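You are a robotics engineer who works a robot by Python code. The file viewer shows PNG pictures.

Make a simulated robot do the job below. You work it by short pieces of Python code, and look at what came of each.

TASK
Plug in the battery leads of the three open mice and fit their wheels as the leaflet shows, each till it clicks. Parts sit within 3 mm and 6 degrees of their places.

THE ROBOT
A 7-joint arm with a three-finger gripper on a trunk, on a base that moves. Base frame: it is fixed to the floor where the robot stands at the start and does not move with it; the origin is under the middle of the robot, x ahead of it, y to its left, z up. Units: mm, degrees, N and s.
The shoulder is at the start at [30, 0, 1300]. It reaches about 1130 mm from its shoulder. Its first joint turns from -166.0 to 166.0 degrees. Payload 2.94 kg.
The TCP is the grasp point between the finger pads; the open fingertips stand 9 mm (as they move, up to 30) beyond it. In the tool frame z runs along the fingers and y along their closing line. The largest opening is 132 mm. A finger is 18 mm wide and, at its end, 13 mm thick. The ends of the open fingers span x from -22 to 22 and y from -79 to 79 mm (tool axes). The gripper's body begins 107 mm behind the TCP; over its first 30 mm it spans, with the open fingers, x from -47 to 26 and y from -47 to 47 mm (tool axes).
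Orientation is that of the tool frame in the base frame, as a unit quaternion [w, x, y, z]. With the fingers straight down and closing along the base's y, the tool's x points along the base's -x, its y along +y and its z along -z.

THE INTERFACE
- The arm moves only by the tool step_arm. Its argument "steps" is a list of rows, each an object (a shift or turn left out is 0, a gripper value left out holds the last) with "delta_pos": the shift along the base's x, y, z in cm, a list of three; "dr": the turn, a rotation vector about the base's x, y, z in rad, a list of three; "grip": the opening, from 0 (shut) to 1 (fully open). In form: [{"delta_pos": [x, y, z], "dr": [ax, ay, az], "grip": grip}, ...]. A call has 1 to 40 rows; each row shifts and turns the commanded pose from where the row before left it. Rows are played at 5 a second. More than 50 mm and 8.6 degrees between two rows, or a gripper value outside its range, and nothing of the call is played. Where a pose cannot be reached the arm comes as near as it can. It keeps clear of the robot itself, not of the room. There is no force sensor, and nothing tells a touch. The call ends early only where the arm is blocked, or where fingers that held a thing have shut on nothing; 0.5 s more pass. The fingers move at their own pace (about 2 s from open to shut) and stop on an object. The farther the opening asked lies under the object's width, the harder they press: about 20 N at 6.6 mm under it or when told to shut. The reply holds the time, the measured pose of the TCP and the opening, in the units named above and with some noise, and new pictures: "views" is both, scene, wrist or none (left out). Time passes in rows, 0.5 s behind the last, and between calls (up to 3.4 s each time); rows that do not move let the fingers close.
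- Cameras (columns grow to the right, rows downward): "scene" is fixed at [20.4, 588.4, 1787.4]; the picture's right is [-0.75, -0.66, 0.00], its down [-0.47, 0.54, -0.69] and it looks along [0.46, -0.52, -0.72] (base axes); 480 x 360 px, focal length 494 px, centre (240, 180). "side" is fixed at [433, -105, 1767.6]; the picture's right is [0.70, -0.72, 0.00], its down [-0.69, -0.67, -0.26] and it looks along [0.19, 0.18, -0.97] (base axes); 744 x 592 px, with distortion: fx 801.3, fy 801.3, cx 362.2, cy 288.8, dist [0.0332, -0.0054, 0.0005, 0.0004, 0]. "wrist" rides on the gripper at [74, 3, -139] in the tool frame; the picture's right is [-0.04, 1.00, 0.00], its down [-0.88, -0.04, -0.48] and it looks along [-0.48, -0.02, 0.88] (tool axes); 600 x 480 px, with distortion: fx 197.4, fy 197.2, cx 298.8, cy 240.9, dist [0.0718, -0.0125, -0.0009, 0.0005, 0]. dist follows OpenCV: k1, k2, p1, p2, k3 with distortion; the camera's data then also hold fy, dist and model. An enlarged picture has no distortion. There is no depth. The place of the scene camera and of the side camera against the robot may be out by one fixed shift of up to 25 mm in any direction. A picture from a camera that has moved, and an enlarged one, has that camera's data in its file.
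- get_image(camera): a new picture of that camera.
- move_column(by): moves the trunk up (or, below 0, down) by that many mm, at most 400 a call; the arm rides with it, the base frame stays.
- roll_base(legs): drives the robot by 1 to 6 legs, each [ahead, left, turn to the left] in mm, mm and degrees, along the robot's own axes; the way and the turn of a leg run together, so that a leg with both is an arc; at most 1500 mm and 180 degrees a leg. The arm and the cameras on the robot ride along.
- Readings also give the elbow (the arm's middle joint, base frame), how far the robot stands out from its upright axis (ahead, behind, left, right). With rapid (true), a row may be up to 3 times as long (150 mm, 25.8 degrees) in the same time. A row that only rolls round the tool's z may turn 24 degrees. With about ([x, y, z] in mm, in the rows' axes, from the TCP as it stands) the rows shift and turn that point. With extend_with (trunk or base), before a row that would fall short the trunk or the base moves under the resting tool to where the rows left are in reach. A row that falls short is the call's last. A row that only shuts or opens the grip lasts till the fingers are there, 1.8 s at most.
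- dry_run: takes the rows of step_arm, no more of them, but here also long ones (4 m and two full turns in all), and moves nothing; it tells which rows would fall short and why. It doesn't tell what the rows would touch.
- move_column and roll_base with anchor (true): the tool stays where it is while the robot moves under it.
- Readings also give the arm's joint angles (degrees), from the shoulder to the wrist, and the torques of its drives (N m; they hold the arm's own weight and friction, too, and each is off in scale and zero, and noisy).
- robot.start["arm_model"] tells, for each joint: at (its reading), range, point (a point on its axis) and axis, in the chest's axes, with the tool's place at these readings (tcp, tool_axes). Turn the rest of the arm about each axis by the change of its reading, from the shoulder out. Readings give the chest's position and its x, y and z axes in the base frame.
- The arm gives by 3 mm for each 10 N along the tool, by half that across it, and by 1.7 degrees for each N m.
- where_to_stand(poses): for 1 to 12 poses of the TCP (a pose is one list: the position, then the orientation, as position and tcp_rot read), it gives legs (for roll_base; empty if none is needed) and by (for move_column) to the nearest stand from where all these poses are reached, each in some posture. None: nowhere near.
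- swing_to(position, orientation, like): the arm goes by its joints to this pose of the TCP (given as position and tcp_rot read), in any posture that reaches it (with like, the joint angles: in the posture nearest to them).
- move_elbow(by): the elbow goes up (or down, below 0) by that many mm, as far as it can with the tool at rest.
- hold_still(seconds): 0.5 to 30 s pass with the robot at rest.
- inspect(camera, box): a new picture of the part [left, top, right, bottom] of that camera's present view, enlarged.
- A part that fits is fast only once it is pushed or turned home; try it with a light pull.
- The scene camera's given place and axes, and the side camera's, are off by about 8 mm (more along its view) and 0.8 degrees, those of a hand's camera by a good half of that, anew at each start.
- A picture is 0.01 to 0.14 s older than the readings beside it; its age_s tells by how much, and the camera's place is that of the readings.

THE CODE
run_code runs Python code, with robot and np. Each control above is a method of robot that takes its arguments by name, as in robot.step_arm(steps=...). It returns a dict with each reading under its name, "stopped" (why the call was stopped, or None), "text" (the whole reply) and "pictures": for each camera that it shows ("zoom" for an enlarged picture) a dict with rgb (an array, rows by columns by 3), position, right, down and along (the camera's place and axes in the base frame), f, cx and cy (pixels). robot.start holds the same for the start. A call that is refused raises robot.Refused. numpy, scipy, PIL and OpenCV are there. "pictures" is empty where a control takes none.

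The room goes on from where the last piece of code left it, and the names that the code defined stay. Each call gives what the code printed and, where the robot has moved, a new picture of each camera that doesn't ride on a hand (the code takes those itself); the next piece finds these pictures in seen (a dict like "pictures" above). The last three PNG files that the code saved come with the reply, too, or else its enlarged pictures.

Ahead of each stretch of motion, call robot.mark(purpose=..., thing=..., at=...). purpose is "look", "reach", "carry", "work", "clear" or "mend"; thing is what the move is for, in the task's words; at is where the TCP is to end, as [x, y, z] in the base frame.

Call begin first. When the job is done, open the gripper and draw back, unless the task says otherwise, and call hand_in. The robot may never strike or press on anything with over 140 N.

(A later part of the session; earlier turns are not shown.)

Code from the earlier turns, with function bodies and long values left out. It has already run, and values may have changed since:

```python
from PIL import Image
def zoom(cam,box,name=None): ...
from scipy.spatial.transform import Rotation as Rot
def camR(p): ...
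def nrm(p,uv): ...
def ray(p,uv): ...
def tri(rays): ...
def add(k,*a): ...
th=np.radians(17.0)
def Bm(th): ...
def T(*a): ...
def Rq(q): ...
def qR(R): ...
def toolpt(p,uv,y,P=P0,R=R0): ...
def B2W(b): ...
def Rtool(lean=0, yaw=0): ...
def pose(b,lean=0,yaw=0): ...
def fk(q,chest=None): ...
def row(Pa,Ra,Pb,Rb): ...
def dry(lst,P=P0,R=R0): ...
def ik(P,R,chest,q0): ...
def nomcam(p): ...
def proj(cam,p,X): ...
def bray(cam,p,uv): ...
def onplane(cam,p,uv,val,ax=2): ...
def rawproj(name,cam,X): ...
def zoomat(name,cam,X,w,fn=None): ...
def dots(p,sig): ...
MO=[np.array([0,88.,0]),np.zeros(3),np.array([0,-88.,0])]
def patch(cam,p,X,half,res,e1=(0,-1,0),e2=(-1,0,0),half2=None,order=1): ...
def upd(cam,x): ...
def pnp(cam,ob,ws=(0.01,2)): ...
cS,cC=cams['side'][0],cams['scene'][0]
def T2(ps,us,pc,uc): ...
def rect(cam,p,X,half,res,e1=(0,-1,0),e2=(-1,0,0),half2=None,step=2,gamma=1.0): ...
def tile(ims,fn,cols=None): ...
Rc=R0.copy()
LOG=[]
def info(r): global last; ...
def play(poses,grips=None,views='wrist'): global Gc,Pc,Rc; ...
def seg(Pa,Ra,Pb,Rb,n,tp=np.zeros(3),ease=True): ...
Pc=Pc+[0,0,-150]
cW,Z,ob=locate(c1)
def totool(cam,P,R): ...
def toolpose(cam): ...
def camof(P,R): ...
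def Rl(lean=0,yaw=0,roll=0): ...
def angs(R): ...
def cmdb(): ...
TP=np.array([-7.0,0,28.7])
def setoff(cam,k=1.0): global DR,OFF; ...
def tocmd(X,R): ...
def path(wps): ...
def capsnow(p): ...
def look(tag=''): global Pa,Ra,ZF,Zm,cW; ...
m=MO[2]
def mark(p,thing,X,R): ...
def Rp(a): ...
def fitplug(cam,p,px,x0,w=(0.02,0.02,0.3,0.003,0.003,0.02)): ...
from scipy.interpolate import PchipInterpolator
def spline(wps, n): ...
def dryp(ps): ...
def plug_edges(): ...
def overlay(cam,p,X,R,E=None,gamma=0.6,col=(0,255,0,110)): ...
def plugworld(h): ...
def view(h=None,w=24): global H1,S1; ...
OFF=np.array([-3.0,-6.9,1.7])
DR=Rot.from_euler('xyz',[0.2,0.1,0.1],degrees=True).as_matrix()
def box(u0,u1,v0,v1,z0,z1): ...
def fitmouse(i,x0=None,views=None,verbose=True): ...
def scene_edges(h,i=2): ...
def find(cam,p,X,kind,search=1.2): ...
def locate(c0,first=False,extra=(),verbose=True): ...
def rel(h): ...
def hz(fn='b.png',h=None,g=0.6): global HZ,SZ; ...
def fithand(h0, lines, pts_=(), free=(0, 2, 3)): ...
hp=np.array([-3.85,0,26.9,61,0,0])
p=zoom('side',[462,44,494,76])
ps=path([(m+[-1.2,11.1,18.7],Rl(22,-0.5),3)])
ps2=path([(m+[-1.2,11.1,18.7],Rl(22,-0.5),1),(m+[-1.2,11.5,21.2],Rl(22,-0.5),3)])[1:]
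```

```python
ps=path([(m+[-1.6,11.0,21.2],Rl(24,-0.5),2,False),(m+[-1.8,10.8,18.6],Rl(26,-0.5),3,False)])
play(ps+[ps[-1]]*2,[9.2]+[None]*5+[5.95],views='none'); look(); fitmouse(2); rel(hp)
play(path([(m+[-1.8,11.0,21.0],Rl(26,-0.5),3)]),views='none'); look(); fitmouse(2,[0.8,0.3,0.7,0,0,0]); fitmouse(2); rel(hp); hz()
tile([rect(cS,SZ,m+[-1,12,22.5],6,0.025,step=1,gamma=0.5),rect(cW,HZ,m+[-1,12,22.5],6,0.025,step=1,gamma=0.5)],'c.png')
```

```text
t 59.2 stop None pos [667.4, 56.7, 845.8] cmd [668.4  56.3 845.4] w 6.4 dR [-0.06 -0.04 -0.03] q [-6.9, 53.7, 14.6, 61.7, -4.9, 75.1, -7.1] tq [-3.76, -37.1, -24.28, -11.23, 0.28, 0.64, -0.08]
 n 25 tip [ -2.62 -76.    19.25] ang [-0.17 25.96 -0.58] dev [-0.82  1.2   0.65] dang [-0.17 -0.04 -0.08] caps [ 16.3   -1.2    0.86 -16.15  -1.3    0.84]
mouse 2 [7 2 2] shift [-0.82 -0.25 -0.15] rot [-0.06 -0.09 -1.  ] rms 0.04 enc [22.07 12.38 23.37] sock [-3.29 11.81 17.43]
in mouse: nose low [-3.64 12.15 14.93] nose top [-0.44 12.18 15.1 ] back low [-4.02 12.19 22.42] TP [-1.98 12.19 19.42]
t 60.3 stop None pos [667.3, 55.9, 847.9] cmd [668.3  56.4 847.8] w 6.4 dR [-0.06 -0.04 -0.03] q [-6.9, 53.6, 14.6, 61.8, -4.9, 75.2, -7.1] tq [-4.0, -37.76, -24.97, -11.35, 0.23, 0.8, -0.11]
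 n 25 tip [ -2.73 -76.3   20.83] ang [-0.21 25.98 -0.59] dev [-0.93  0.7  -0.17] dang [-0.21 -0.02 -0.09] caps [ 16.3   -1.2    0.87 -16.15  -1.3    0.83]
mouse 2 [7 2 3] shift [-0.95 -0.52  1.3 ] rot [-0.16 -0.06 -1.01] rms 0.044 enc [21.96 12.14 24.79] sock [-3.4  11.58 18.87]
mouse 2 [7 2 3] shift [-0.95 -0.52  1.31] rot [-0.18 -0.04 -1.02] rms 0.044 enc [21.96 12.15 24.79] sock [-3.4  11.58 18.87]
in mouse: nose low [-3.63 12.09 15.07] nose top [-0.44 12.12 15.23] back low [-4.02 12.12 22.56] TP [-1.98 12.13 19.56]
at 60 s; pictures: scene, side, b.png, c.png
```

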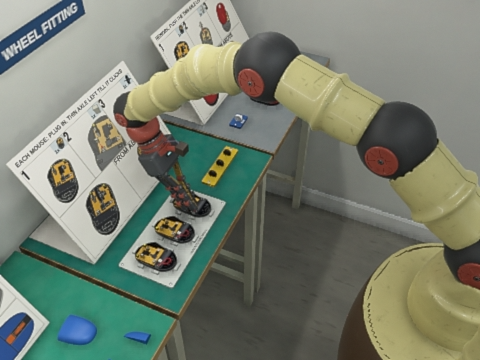

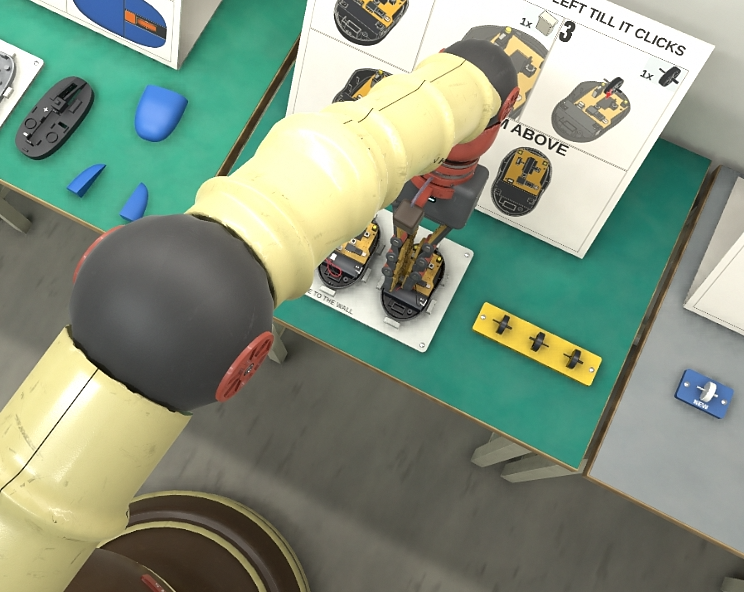

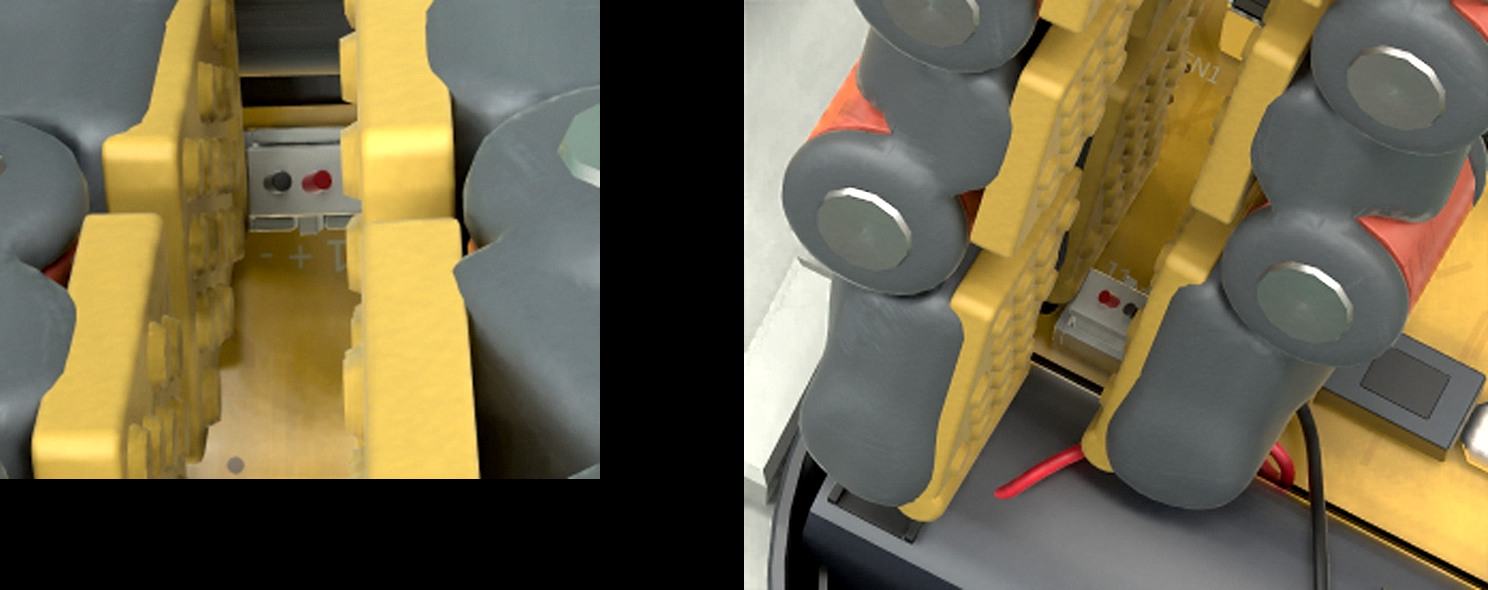

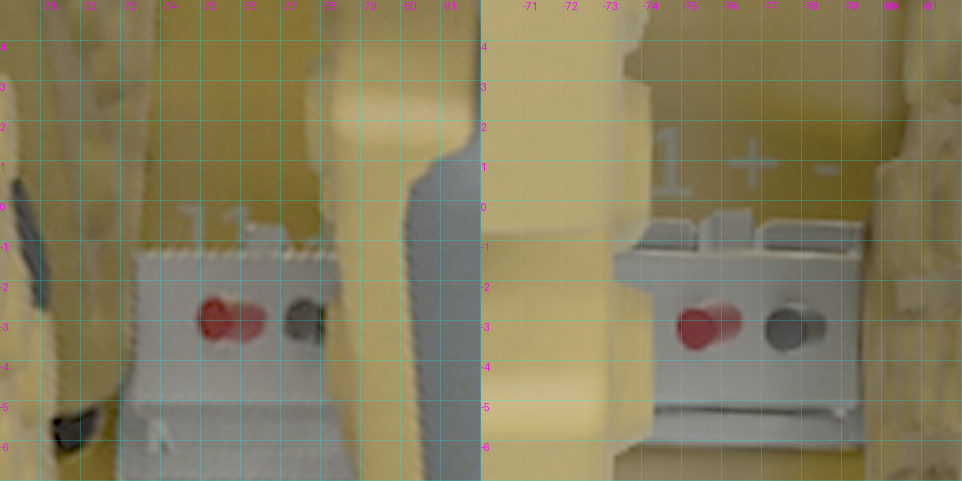

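```python
mark('clear','battery lead plug of the right mouse',m+[-3,12,38],Rl(22))
ps=path([(m+[-1.2,11.2,19.0],Rl(26,-0.3),2),(m+[-1.2,10.7,19.2],Rl(26,-0.3),1)])
ps=ps+[ps[-1]]+path([(m+[-1.2,10.7,19.2],Rl(26,-0.3),1),(m+[-2,11.2,38],Rl(22,0),5)])[1:]
play(ps,[None]*3+[10]+[None]*5,views='none'); look(); fitmouse(2,[0,0.3,-0.15,0,0,0]); fitmouse(2)
zoomat('side',cS,m+[-5,0,20],70,'a.png'); zoomat('scene',cC,m+[-5,5,20],40,'b.png')
```

```text
t 63.1 stop None pos [665.5, 56.3, 867.5] cmd [666.1  55.9 865.1] w 10.2 dR [-0.05  0.04  0.04] q [-6.7, 48.5, 16.0, 66.0, -4.5, 70.8, -7.9] tq [-4.16, -36.87, -26.02, -11.72, 0.27, 0.67, -0.02]
 n 26 tip [ -2.57 -75.75  39.36] ang [-0.16 22.07  0.01] dev [-0.57  1.05  1.36] dang [-0.16  0.07  0.01] caps [ 18.2   -0.65   0.85 -18.05  -0.75   0.82]
mouse 2 [13  9  3] shift [ 0.29  0.64 -0.14] rot [ 0.11 -0.11  0.29] rms 0.04 enc [22.88 13.71 23.43] sock [-2.46 12.6  17.48]
mouse 2 [13  9  3] shift [ 0.28  0.65 -0.13] rot [ 0.1  -0.08  0.29] rms 0.04 enc [22.89 13.72 23.43] sock [-2.45 12.6  17.49]
at 63 s; pictures: scene, side, a.png, b.png
```

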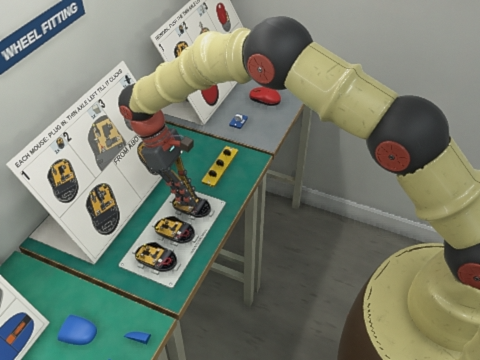

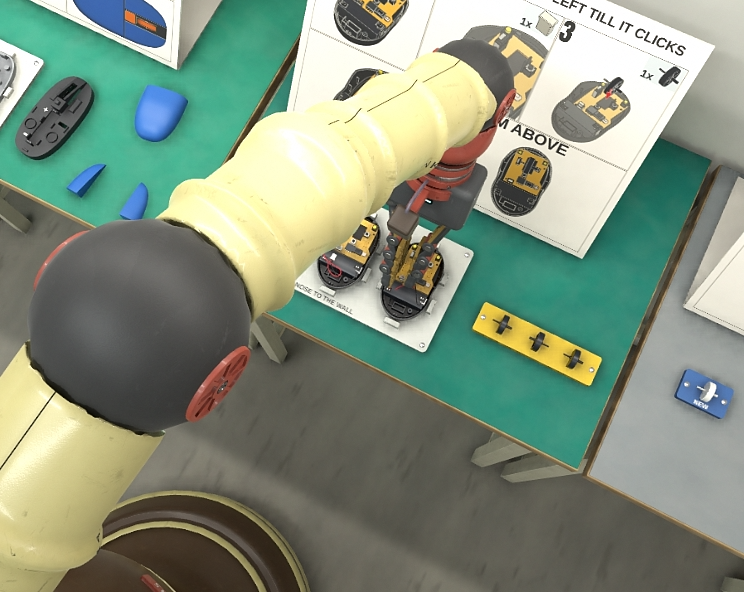

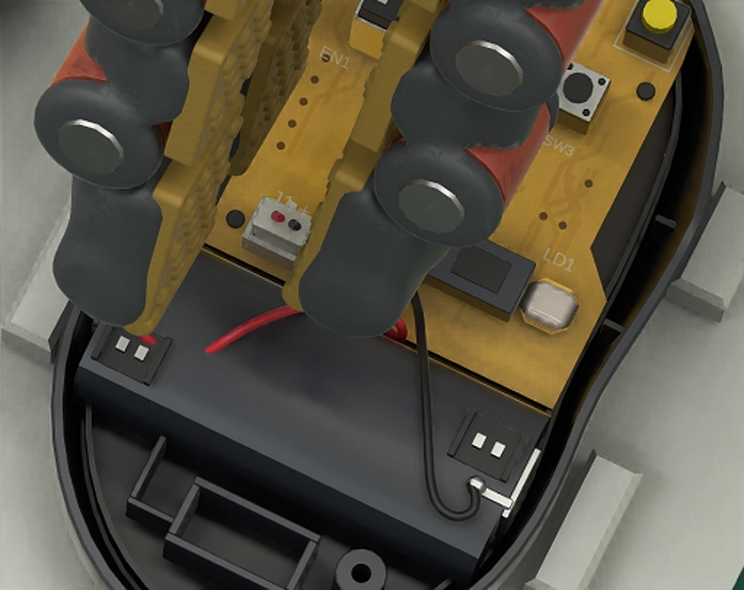

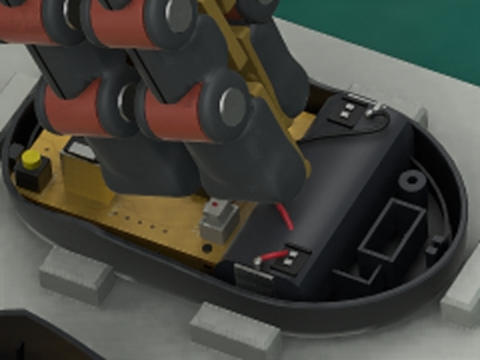

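```python
KL=np.array([0.04,0,-0.018])
def setoff(cam,k=1.0):
    global OFF,DR
    P,R=toolpose(cam);Pb,Rb=cmdb()
    OFF=OFF*(1-k)+k*((P+R@TP)-(Pb+Rb@TP)-KL*angs(Rb)[1]); DR=Rot.from_rotvec((1-k)*Rot.from_matrix(DR).as_rotvec()+k*Rot.from_matrix(R@Rb.T).as_rotvec()).as_matrix()
    print('off',OFF,np.degrees(Rot.from_matrix(DR).as_rotvec()))
def tocmd(X,R):
    Rb=DR.T@R; return B2W(np.array(X,float)-OFF-KL*angs(Rb)[1]-Rb@TP),Bm(th).T@Rb
def aim():
    Pb,Rb=cmdb(); return Pb+Rb@TP+OFF+KL*angs(Rb)[1],DR@Rb
def spline(wps,n):
    X0,R_=aim(); a0=angs(R_)
    S=[0]+[w[0] for w in wps]; V=np.array([np.r_[X0,a0[1],a0[2],a0[0]]]+[np.r_[w[1],w[2],w[3] if len(w)>3 else 0,0] for w in wps])
    if abs(V[0,4]-V[1,4])>200: V[0,4]-=360*np.sign(V[0,4]-V[1,4])
    f=PchipInterpolator(S,V); out=[]
    for i in range(1,n+1):
        s=i/n; s=0.5*s+0.5*s*s*(3-2*s); v=f(s); out.append(tocmd(v[:3],Rl(*v[3:])))
    return out
def look(tag=''):
    global cW,Zm,ZF,Pa,Ra
    X,R=aim()
    cW,Zm,ob=locate(camof(X-R@TP,R),verbose=False)
    Pa,Ra=toolpose(cW); ZF=zoom('wrist',[240,195,340,275])
    print(tag,'n',len(ob),'tip',Pa+Ra@TP-m,'ang',angs(Ra),'dev',Pa+Ra@TP-X,'dang',angs(Ra)-angs(R),'caps',capsnow(ZF).ravel())
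    LOG.append(dict(P=Pc.copy(),R=Rc.copy(),cam=cW,r={k:v for k,v in last.items() if k!='pictures'},ZF=ZF,tag=tag,nom=nomcam(ZF)))
OFF=np.array([-4.2,-7.4,2.65]); DR=Rot.from_euler('xyz',[0.2,0.1,0.1],degrees=True).as_matrix()
ACT=1; m=MO[1]
mark('reach','battery lead plug of the middle mouse',m+[-21,5,23.3],Rl(-3))
ps=spline([(0.45,m+[-12,-28,43],9),(0.8,m+[-20,6,37],-2),(1,m+[-21.3,10.5,30],-3)],11)
if dryp(ps):
    play(ps,views='none'); look(); fitmouse(1)
    H1=zoom('wrist',[268,222,308,254],'a.png')
```

```text
every row is in reach
t 65.7 stop None pos [611.1, 129.5, 856.0] cmd [611.7 129.8 855.6] w 10.2 dR [0.16 0.26 0.01] q [-12.4, 26.4, 28.6, 90.3, 0.2, 31.6, -4.7] tq [-3.36, -30.16, -23.59, -10.51, 0.44, -0.5, -0.04]
 n 27 tip [-20.6   10.87  30.77] ang [ 0.13 -2.77  0.04] dev [0.7  0.37 0.77] dang [0.13 0.23 0.04] caps [ 18.25  -0.6    0.85 -17.9   -0.7    0.87]
mouse 1 [7 9 2] shift [ 0.03 -0.08 -0.03] rot [-0.15 -0.07  0.03] rms 0.047 enc [22.7  13.   23.47] sock [-2.64 11.97 17.54]
at 66 s; pictures: scene, side, a.png
```

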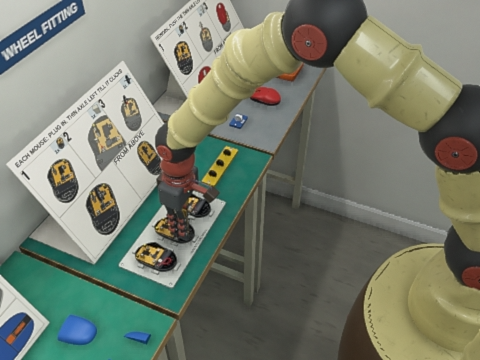

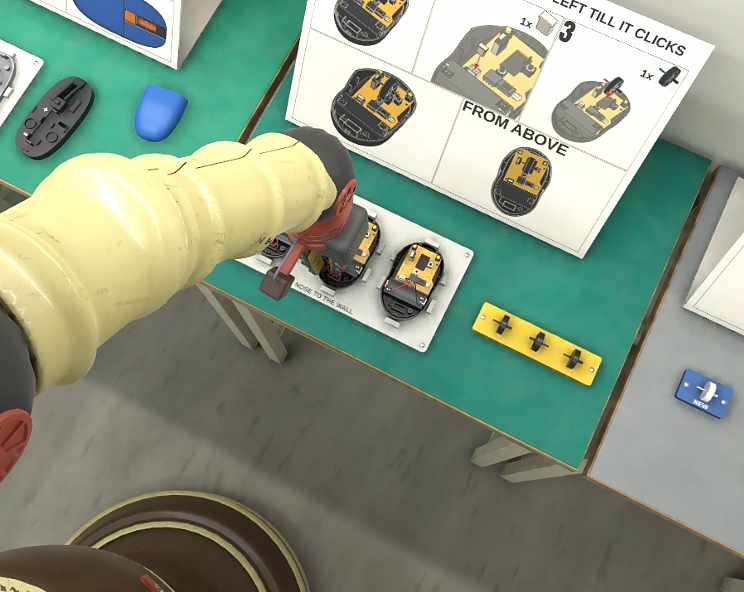

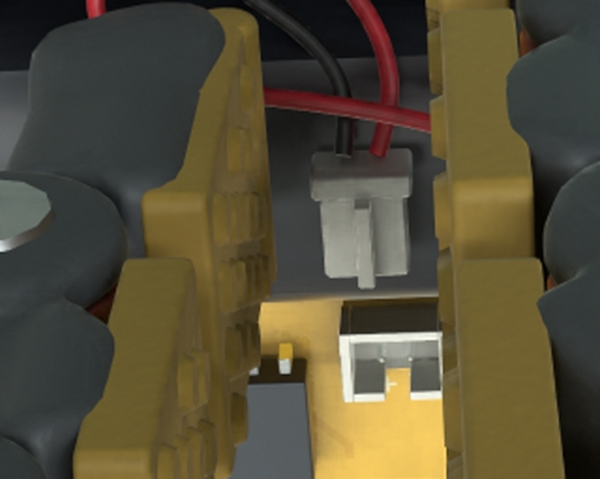

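```python
setoff(cW,0.7)
ps=path([(m+[-21.3,10.4,25.4],Rl(-3),3,False),(m+[-21.3,5.5,24.8],Rl(-3),3,False),(m+[-21.3,4.5,23.1],Rl(-3),2,False)])
play(ps,views='none'); look(); fitmouse(1)
H1=zoom('wrist',[272,226,304,252],'a.png')
tile([rect(cW,H1,m+[-19,6,26.25],7,0.03,step=1,gamma=0.7)],'b.png')
```

```text
off [-3.71 -7.14  3.19] [0.29 0.26 0.13]
t 67.5 stop None pos [612.9, 123.6, 851.9] cmd [613.  123.7 848.1] w 10.2 dR [ 0.16 -0.03 -0.08] q [-11.8, 26.7, 29.0, 90.3, 0.3, 30.3, -5.3] tq [-2.63, -27.0, -21.49, -9.96, 0.0, -0.66, 0.05]
 n 27 tip [-20.66   4.51  25.37] ang [ 0.02 -3.43 -0.  ] dev [0.64 0.01 2.27] dang [ 0.02 -0.43 -0.  ] caps [ 18.15  -0.65   0.8  -17.8   -0.7    0.8 ]
mouse 1 [ 3 11  2] shift [ 0.36 -0.74 -0.09] rot [-0.12 -0.2   0.81] rms 0.059 enc [22.8  12.63 23.46] sock [-2.52 11.26 17.47]
at 68 s; pictures: scene, side, a.png, b.png
```

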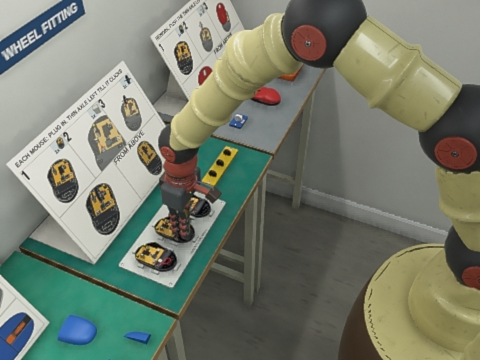

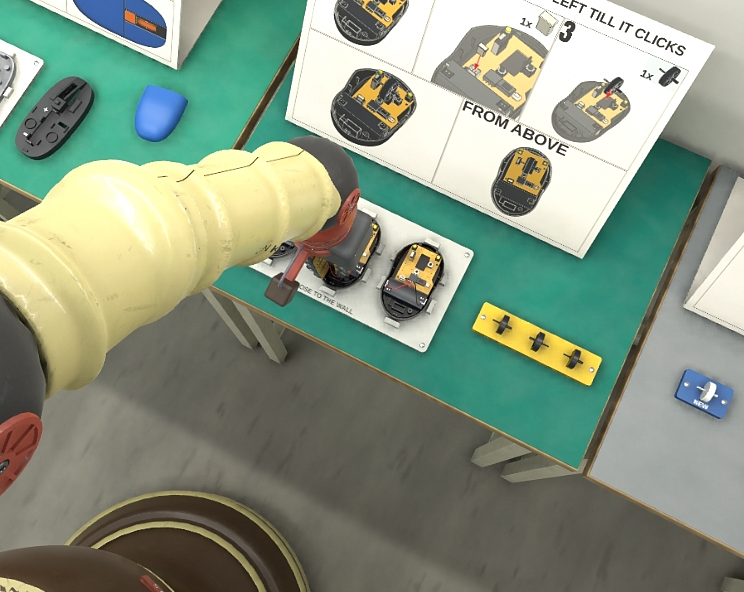

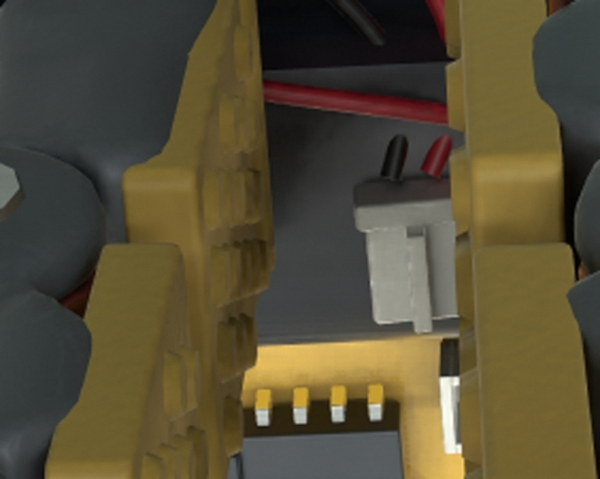

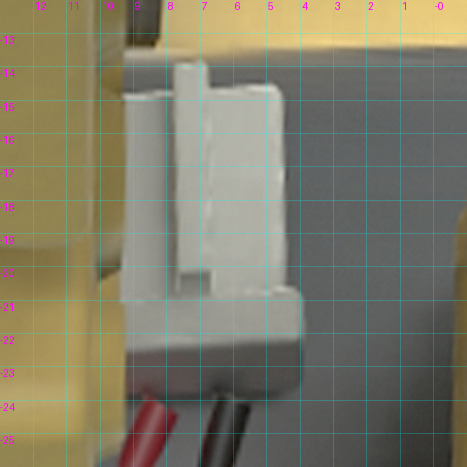

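```python
ps=path([(m+[-24.0,4.5,23.3],Rl(-3),3)])
play(ps,views='none'); look(); fitmouse(1)
H1=zoom('wrist',[272,226,304,252],'a.png')
tile([rect(cW,H1,m+[-21,6,26.25],8,0.03,step=1,gamma=0.7)],'b.png')
```

```text
t 69.0 stop None pos [609.6, 122.2, 849.8] cmd [610.4 122.9 848.3] w 9.8 dR [-0.05 -0.18  0.14] q [-11.9, 26.4, 29.3, 90.8, 0.0, 29.8, -5.0] tq [-4.07, -27.74, -22.29, -9.36, 0.26, -0.2, 0.12]
 n 27 tip [-23.66   4.54  23.63] ang [-0.1  -3.44  0.  ] dev [0.34 0.04 0.33] dang [-0.1  -0.44  0.  ] caps [ 18.15  -0.65   0.84 -17.8   -0.7    0.78]
mouse 1 [ 3 10  1] shift [-0.92  0.12 -0.1 ] rot [-0.15 -0.02  2.56] rms 0.047 enc [21.17 14.18 23.37] sock [-4.11 12.04 17.47]
at 69 s; pictures: scene, side, a.png, b.png
```

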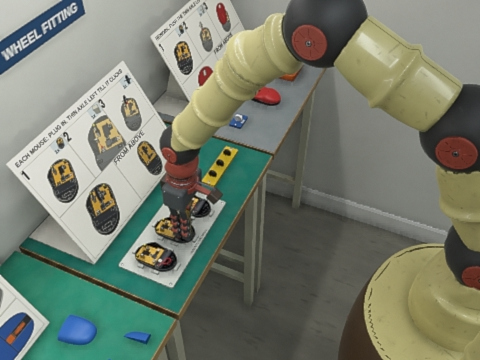

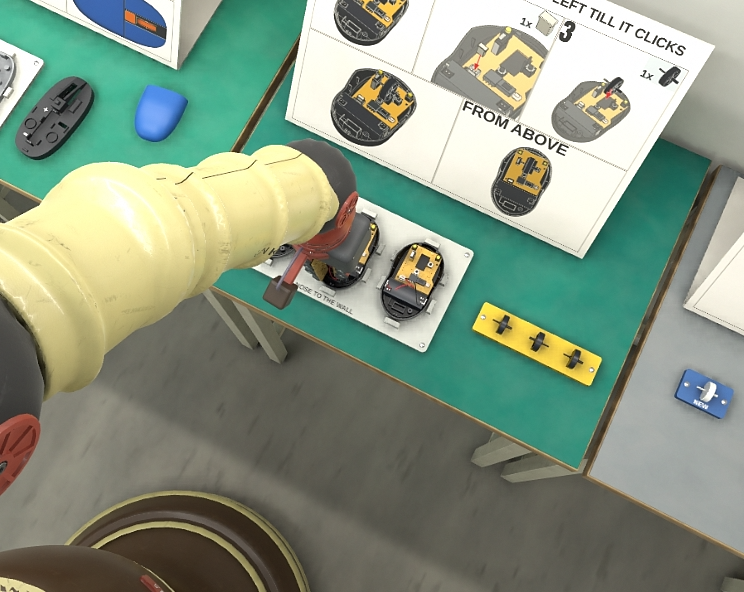

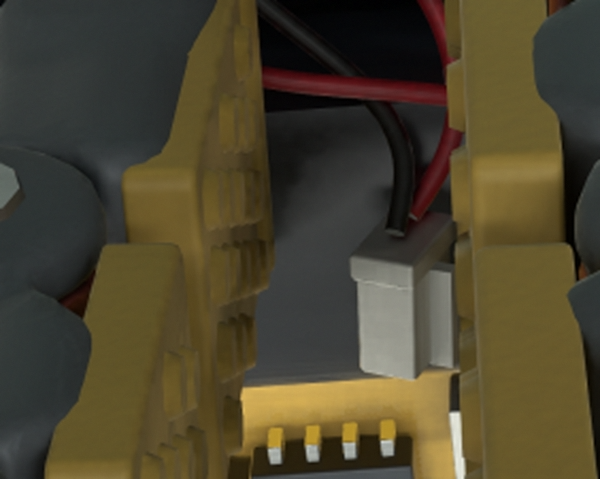

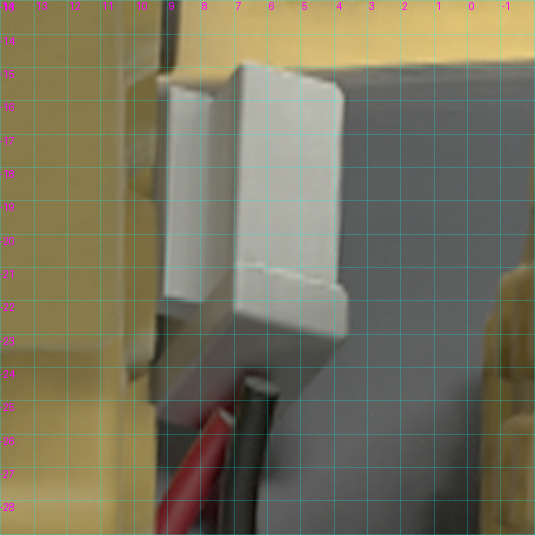

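```python
mark('mend','battery lead plug of the middle mouse',m+[-23.5,2.5,24.3],Rl(-3))
ps=path([(m+[-23.5,2.5,24.5],Rl(-3),3)])
play(ps,views='none'); look(); fitmouse(1)
H1=zoom('wrist',[272,226,304,252],'a.png')
tile([rect(cW,H1,m+[-21,4,26.25],8,0.03,step=1,gamma=0.7)],'b.png')
```

```text
t 70.1 stop None pos [610.1, 120.9, 850.2] cmd [611.5 121.1 849.5] w 10.8 dR [-0.05 -0.18  0.14] q [-11.7, 26.4, 29.3, 90.7, -0.1, 30.0, -5.1] tq [-3.51, -28.96, -23.47, -11.29, 0.26, -0.48, -0.1]
 n 27 tip [-23.6    2.32  24.31] ang [-0.13 -3.36  0.04] dev [-0.1  -0.18 -0.19] dang [-0.13 -0.36  0.04] caps [ 18.2   -0.6    0.83 -17.85  -0.7    0.75]
mouse 1 [ 1 10  2] shift [-0.75  0.09 -0.34] rot [ 0.23 -0.32  2.67] rms 0.074 enc [21.19 14.03 23.34] sock [-4.06 11.88 17.29]
at 70 s; pictures: scene, side, a.png, b.png
```

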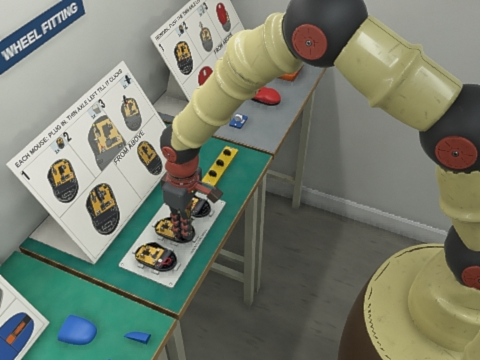

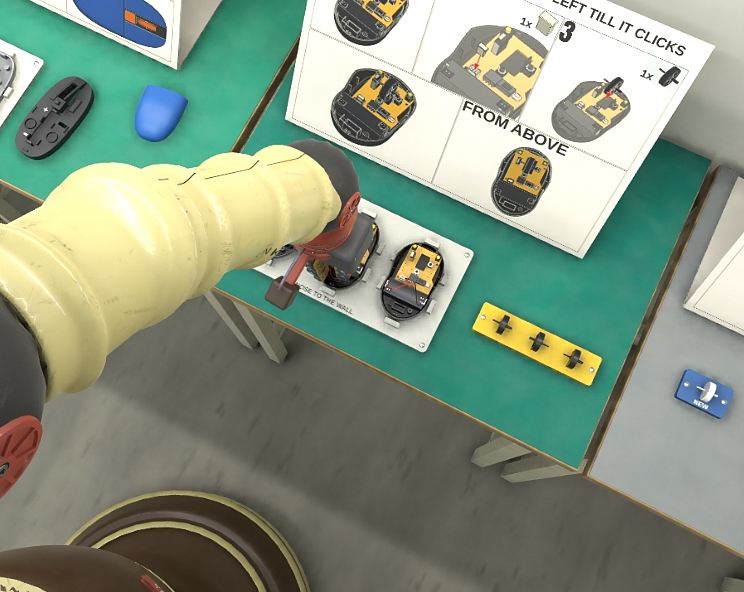

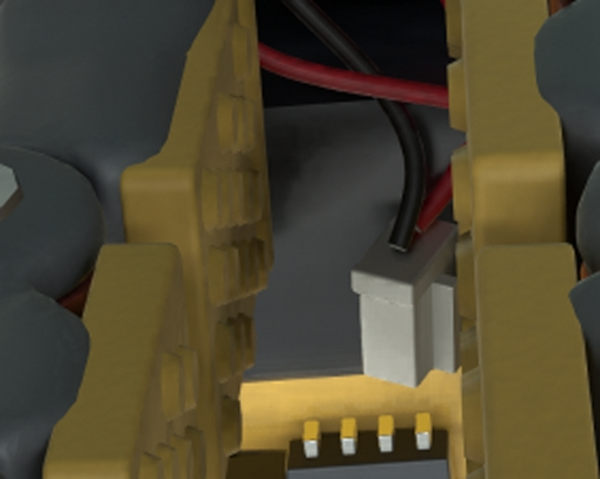

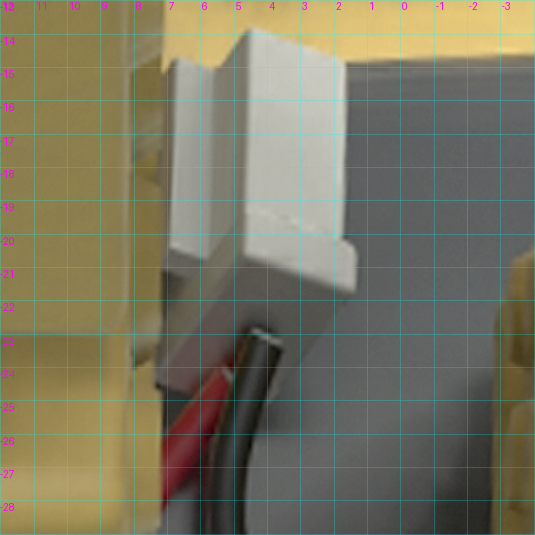

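```python
ps=path([(m+[-23.2,4.5,28.5],Rl(-3),4)])
play(ps,views='none'); look(); fitmouse(1)
H1=zoom('wrist',[272,226,304,252],'a.png')
tile([rect(cW,H1,m+[-21,6,26.25],8,0.03,step=1,gamma=0.7)],'b.png')
zoomat('scene',cC,m+[-25,8,25],30,'c.png')
```

```text
t 71.3 stop None pos [610.3, 122.4, 854.6] cmd [611.2 123.1 853.5] w 10.8 dR [-0.05 -0.18  0.14] q [-11.8, 26.0, 29.1, 90.9, -0.2, 30.3, -5.0] tq [-3.47, -29.2, -24.21, -11.22, 0.49, -0.37, -0.07]
 n 27 tip [-23.26   3.55  28.66] ang [-0.11 -3.39  0.02] dev [-0.06 -0.95  0.16] dang [-0.11 -0.39  0.02] caps [ 18.2   -0.6    0.82 -17.85  -0.7    0.79]
mouse 1 [ 1 11  2] shift [-0.85  0.18 -0.18] rot [ 0.2  -0.26  2.6 ] rms 0.05 enc [21.14 14.12 23.46] sock [-4.12 11.99 17.44]
at 73 s; pictures: scene, side, a.png, b.png, c.png
```

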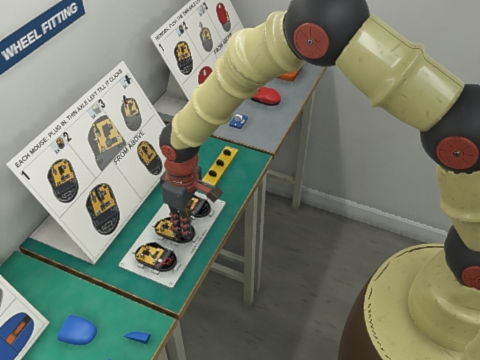

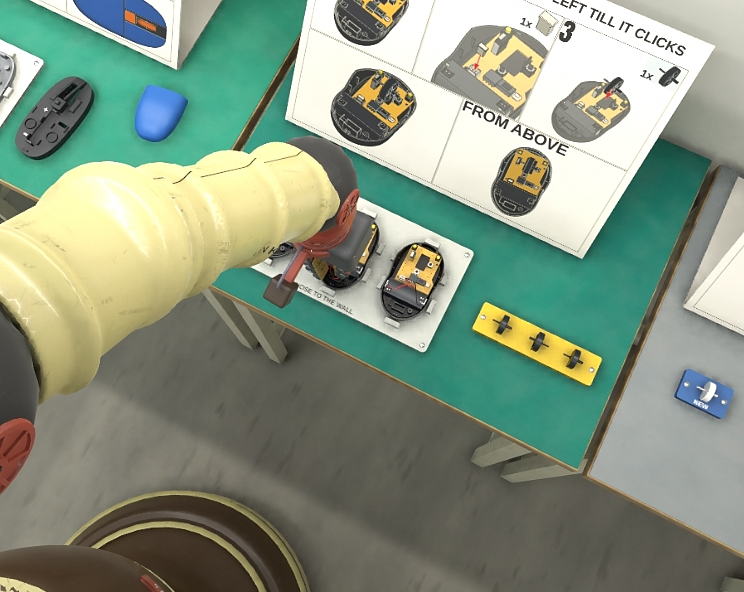

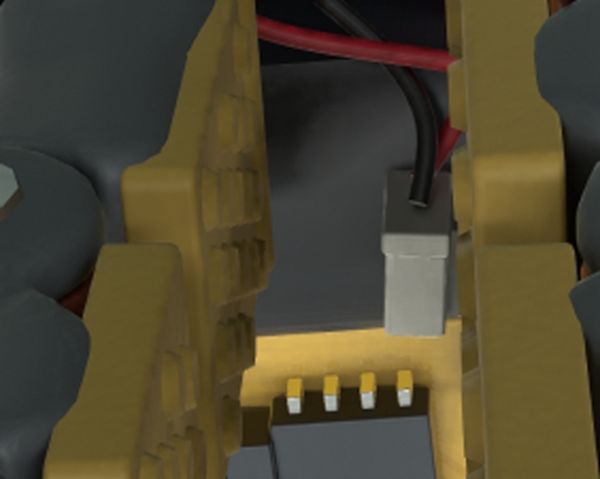

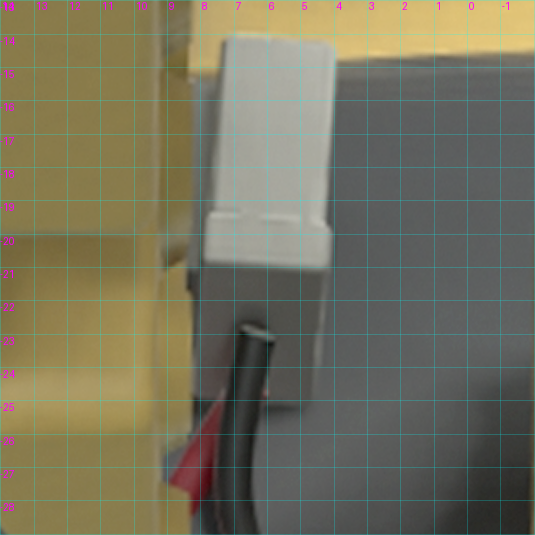

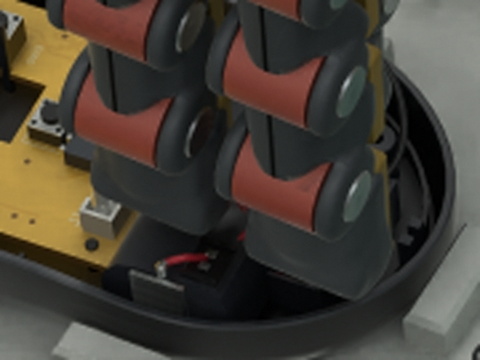

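```python
look(); H0=zoom('wrist',[272,226,304,252]); I0=rect(cW,H0,m+[-21,6,26.25],8,0.03,step=1,gamma=0.7)
ps=path([(m+[-23.2,3.0,27.9],Rl(-3),1,False),(m+[-23.2,-3.0,28.7],Rl(-3),5,False)])
play(ps,views='none'); look(); fitmouse(1)
H1=zoom('wrist',[272,226,304,252],'a.png')
tile([I0,rect(cW,H1,m+[-21,1,26.25],8,0.03,step=1,gamma=0.7)],'b.png')
zoomat('scene',cC,m+[-25,5,25],30,'c.png')
```

```text
n 27 tip [-23.28   3.54  28.67] ang [-0.13 -3.37  0.04] dev [-0.08 -0.96  0.17] dang [-0.13 -0.37  0.04] caps [ 18.2   -0.6    0.82 -17.85  -0.7    0.79]
t 74.8 stop None pos [611.9, 115.2, 854.3] cmd [613.4 115.9 853.7] w 10.8 dR [-0.05 -0.18  0.14] q [-11.2, 26.1, 29.0, 90.7, 0.0, 30.5, -5.7] tq [-3.3, -29.02, -23.51, -10.34, 0.35, -0.27, 0.03]
 n 27 tip [-22.88  -2.89  29.22] ang [-0.14 -3.38  0.04] dev [0.32 0.11 0.52] dang [-0.14 -0.38  0.04] caps [ 19.05  -0.45   0.37 -17.9   -0.7    0.83]
mouse 1 [ 0 12  3] shift [-0.97  0.29 -0.  ] rot [ 0.01 -0.14  2.42] rms 0.065 enc [21.11 14.23 23.55] sock [-4.16 12.16 17.59]
at 75 s; pictures: scene, side, a.png, b.png, c.png
```

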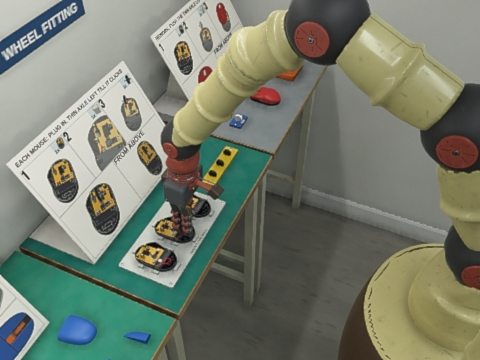

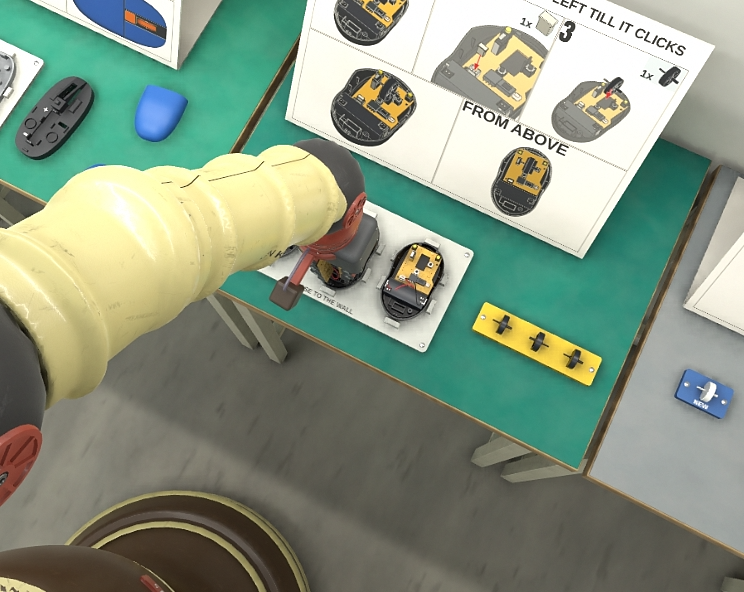

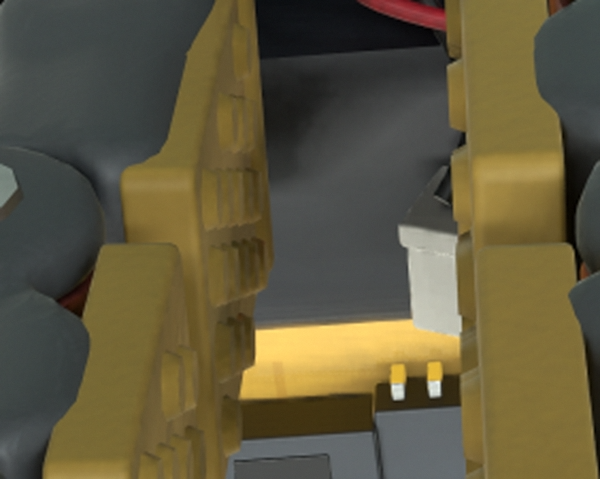

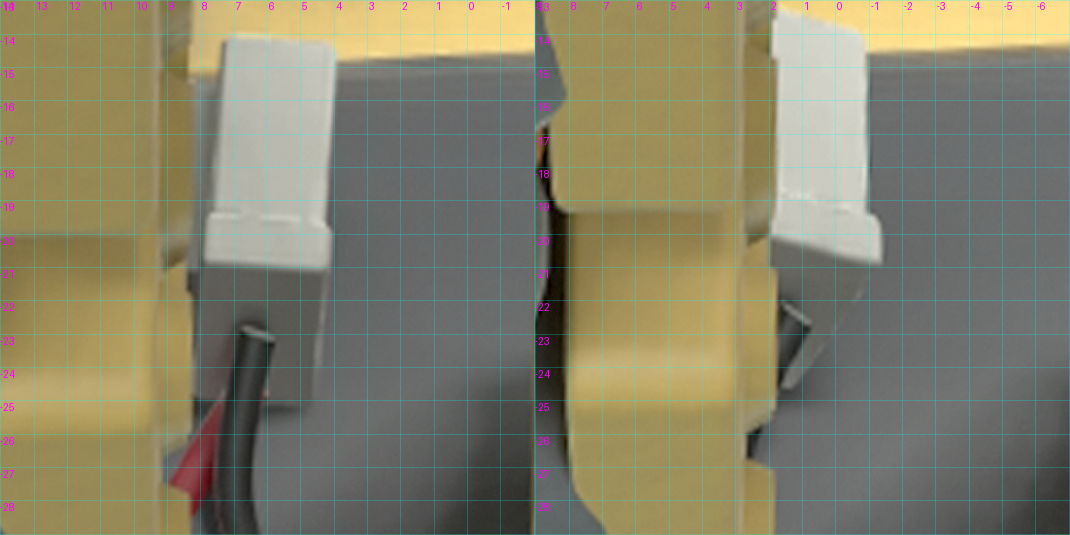

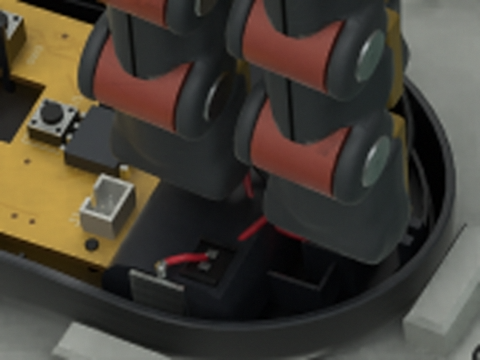

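```python
ps=path([(m+[-23.2,-6.3,28.1],Rl(-3),3,False),(m+[-23.2,-8.5,27.3],Rl(-3),2,False)])
play(ps,views='none'); look(); fitmouse(1)
H1=zoom('wrist',[272,226,304,252],'a.png')
zoomat('scene',cC,m+[-22,0,25],30,'c.png')
```

```text
t 76.2 stop None pos [615.0, 109.7, 854.8] cmd [615.  110.7 852.3] w 10.8 dR [-0.05 -0.18  0.14] q [-10.6, 26.4, 29.0, 90.4, 0.0, 30.5, -6.3] tq [-3.83, -28.6, -23.72, -10.72, 0.43, -0.31, -0.06]
 n 26 tip [-22.12  -9.03  27.52] ang [-0.16 -3.36  0.03] dev [ 1.08 -0.53  0.22] dang [-0.16 -0.36  0.03] caps [ 18.15  -0.7    0.29 -17.9   -0.7    0.83]
mouse 1 [ 0 12  5] shift [-0.77  0.15 -0.13] rot [ 0.13 -0.14  2.54] rms 0.039 enc [21.28 14.09 23.46] sock [-3.99 11.98 17.49]
at 77 s; pictures: scene, side, a.png, c.png
```

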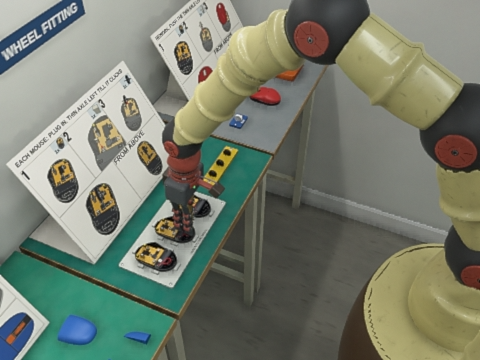

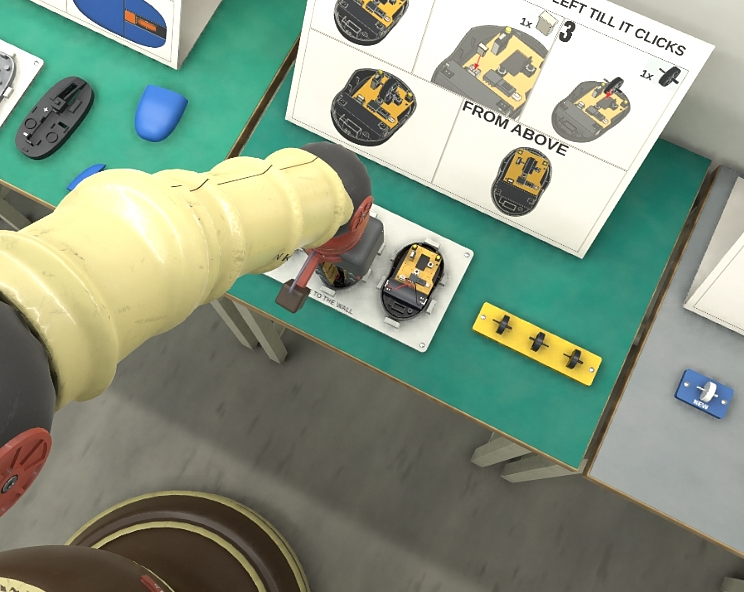

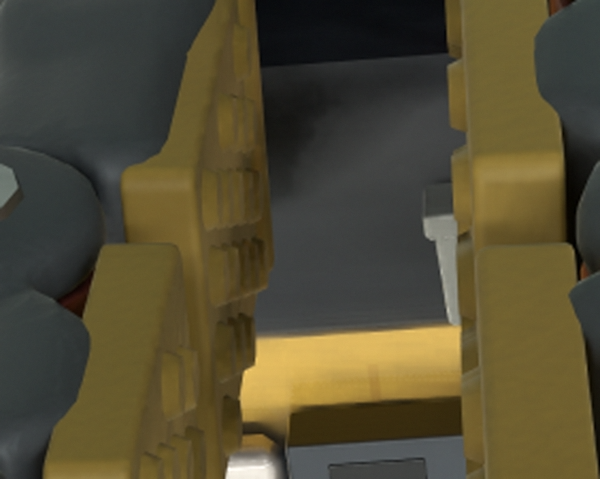

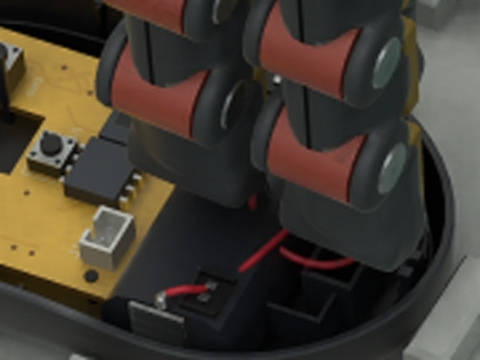

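```python
print(onplane(cW,H1,(423,217),26.25)-m,onplane(cW,H1,(423,186),22.7)-m)
mark('reach','battery lead plug of the middle mouse',m+[-22,-0.5,23.3],Rl(-3))
ps=path([(m+[-22.8,-7.5,29.0],Rl(-3),1,False),(m+[-22.5,0,28.8],Rl(-3),3)])
play(ps,views='none'); look(); fitmouse(1)
H1=zoom('wrist',[272,226,304,252],'a.png')
tile([rect(cW,H1,m+[-21,0,26.25],8,0.03,step=1,gamma=0.7)],'b.png')
```

```text
[-21.58  -5.98  26.25] [-21.5   -6.05  22.7 ]
t 77.8 stop None pos [611.4, 119.1, 854.9] cmd [613.2 119.  853.8] w 10.8 dR [-0.05 -0.18  0.14] q [-11.4, 26.1, 29.0, 90.6, -0.1, 30.5, -5.3] tq [-4.02, -28.18, -22.89, -10.36, 0.4, -0.4, -0.05]
 n 27 tip [-22.34  -0.33  29.38] ang [-0.17 -3.38  0.03] dev [ 0.16 -0.33  0.58] dang [-0.17 -0.38  0.03] caps [ 18.4   -0.6    0.73 -17.9   -0.7    0.81]
mouse 1 [ 0 12  1] shift [-0.81  0.18 -0.03] rot [ 0.02 -0.1   2.51] rms 0.034 enc [21.26 14.15 23.52] sock [-4.01 12.05 17.57]
at 78 s; pictures: scene, side, a.png, b.png
```

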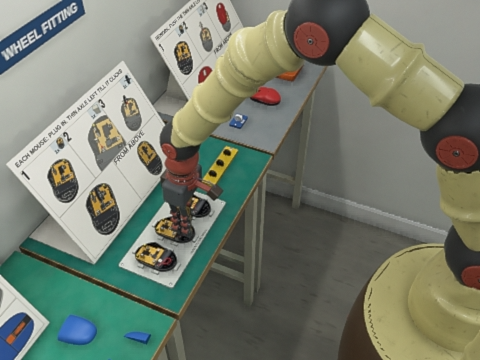

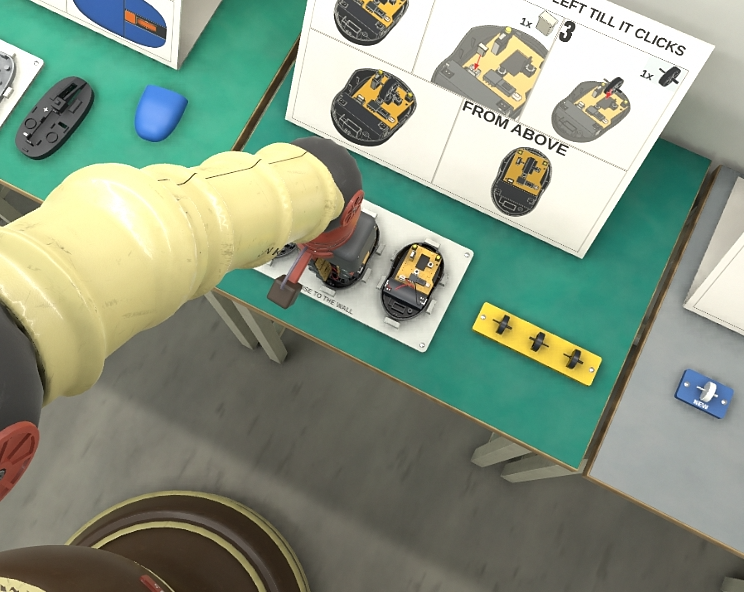

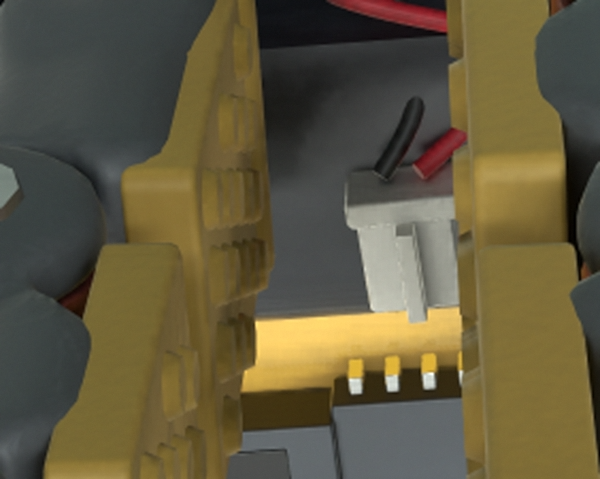

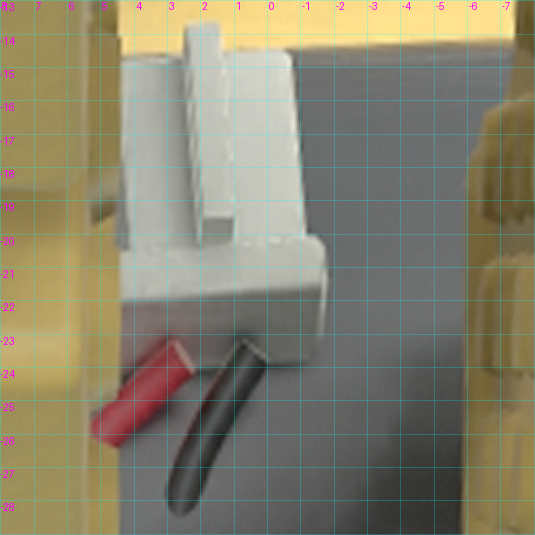

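```python
ps=path([(m+[-22.2,2.4,27.5],Rl(-3.5,1),2,False),(m+[-22.3,2.4,22.9],Rl(-4,1),3,False)])
play(ps,views='none'); look(); fitmouse(1)
H1=zoom('wrist',[272,226,304,252],'a.png')
tile([rect(cW,H1,m+[-21,2,26.25],8,0.03,step=1,gamma=0.7)],'b.png')
```

```text
t 79.0 stop None pos [611.5, 121.1, 849.6] cmd [612.3 121.1 847.7] w 10.8 dR [-0.15 -0.23  0.07] q [-11.7, 26.0, 29.7, 91.1, -0.1, 28.6, -6.2] tq [-2.96, -28.27, -23.37, -10.72, 0.41, -0.54, 0.03]
 n 27 tip [-22.16   2.34  24.04] ang [-0.22 -4.34  1.06] dev [ 0.14 -0.06  1.14] dang [-0.22 -0.34  0.06] caps [ 18.25  -0.6    0.82 -17.85  -0.7    0.75]
mouse 1 [ 1 10  1] shift [-0.76  0.19 -0.11] rot [ 0.18 -0.28  2.63] rms 0.046 enc [21.21 14.14 23.54] sock [-4.04 12.   17.52]
at 79 s; pictures: scene, side, a.png, b.png
```

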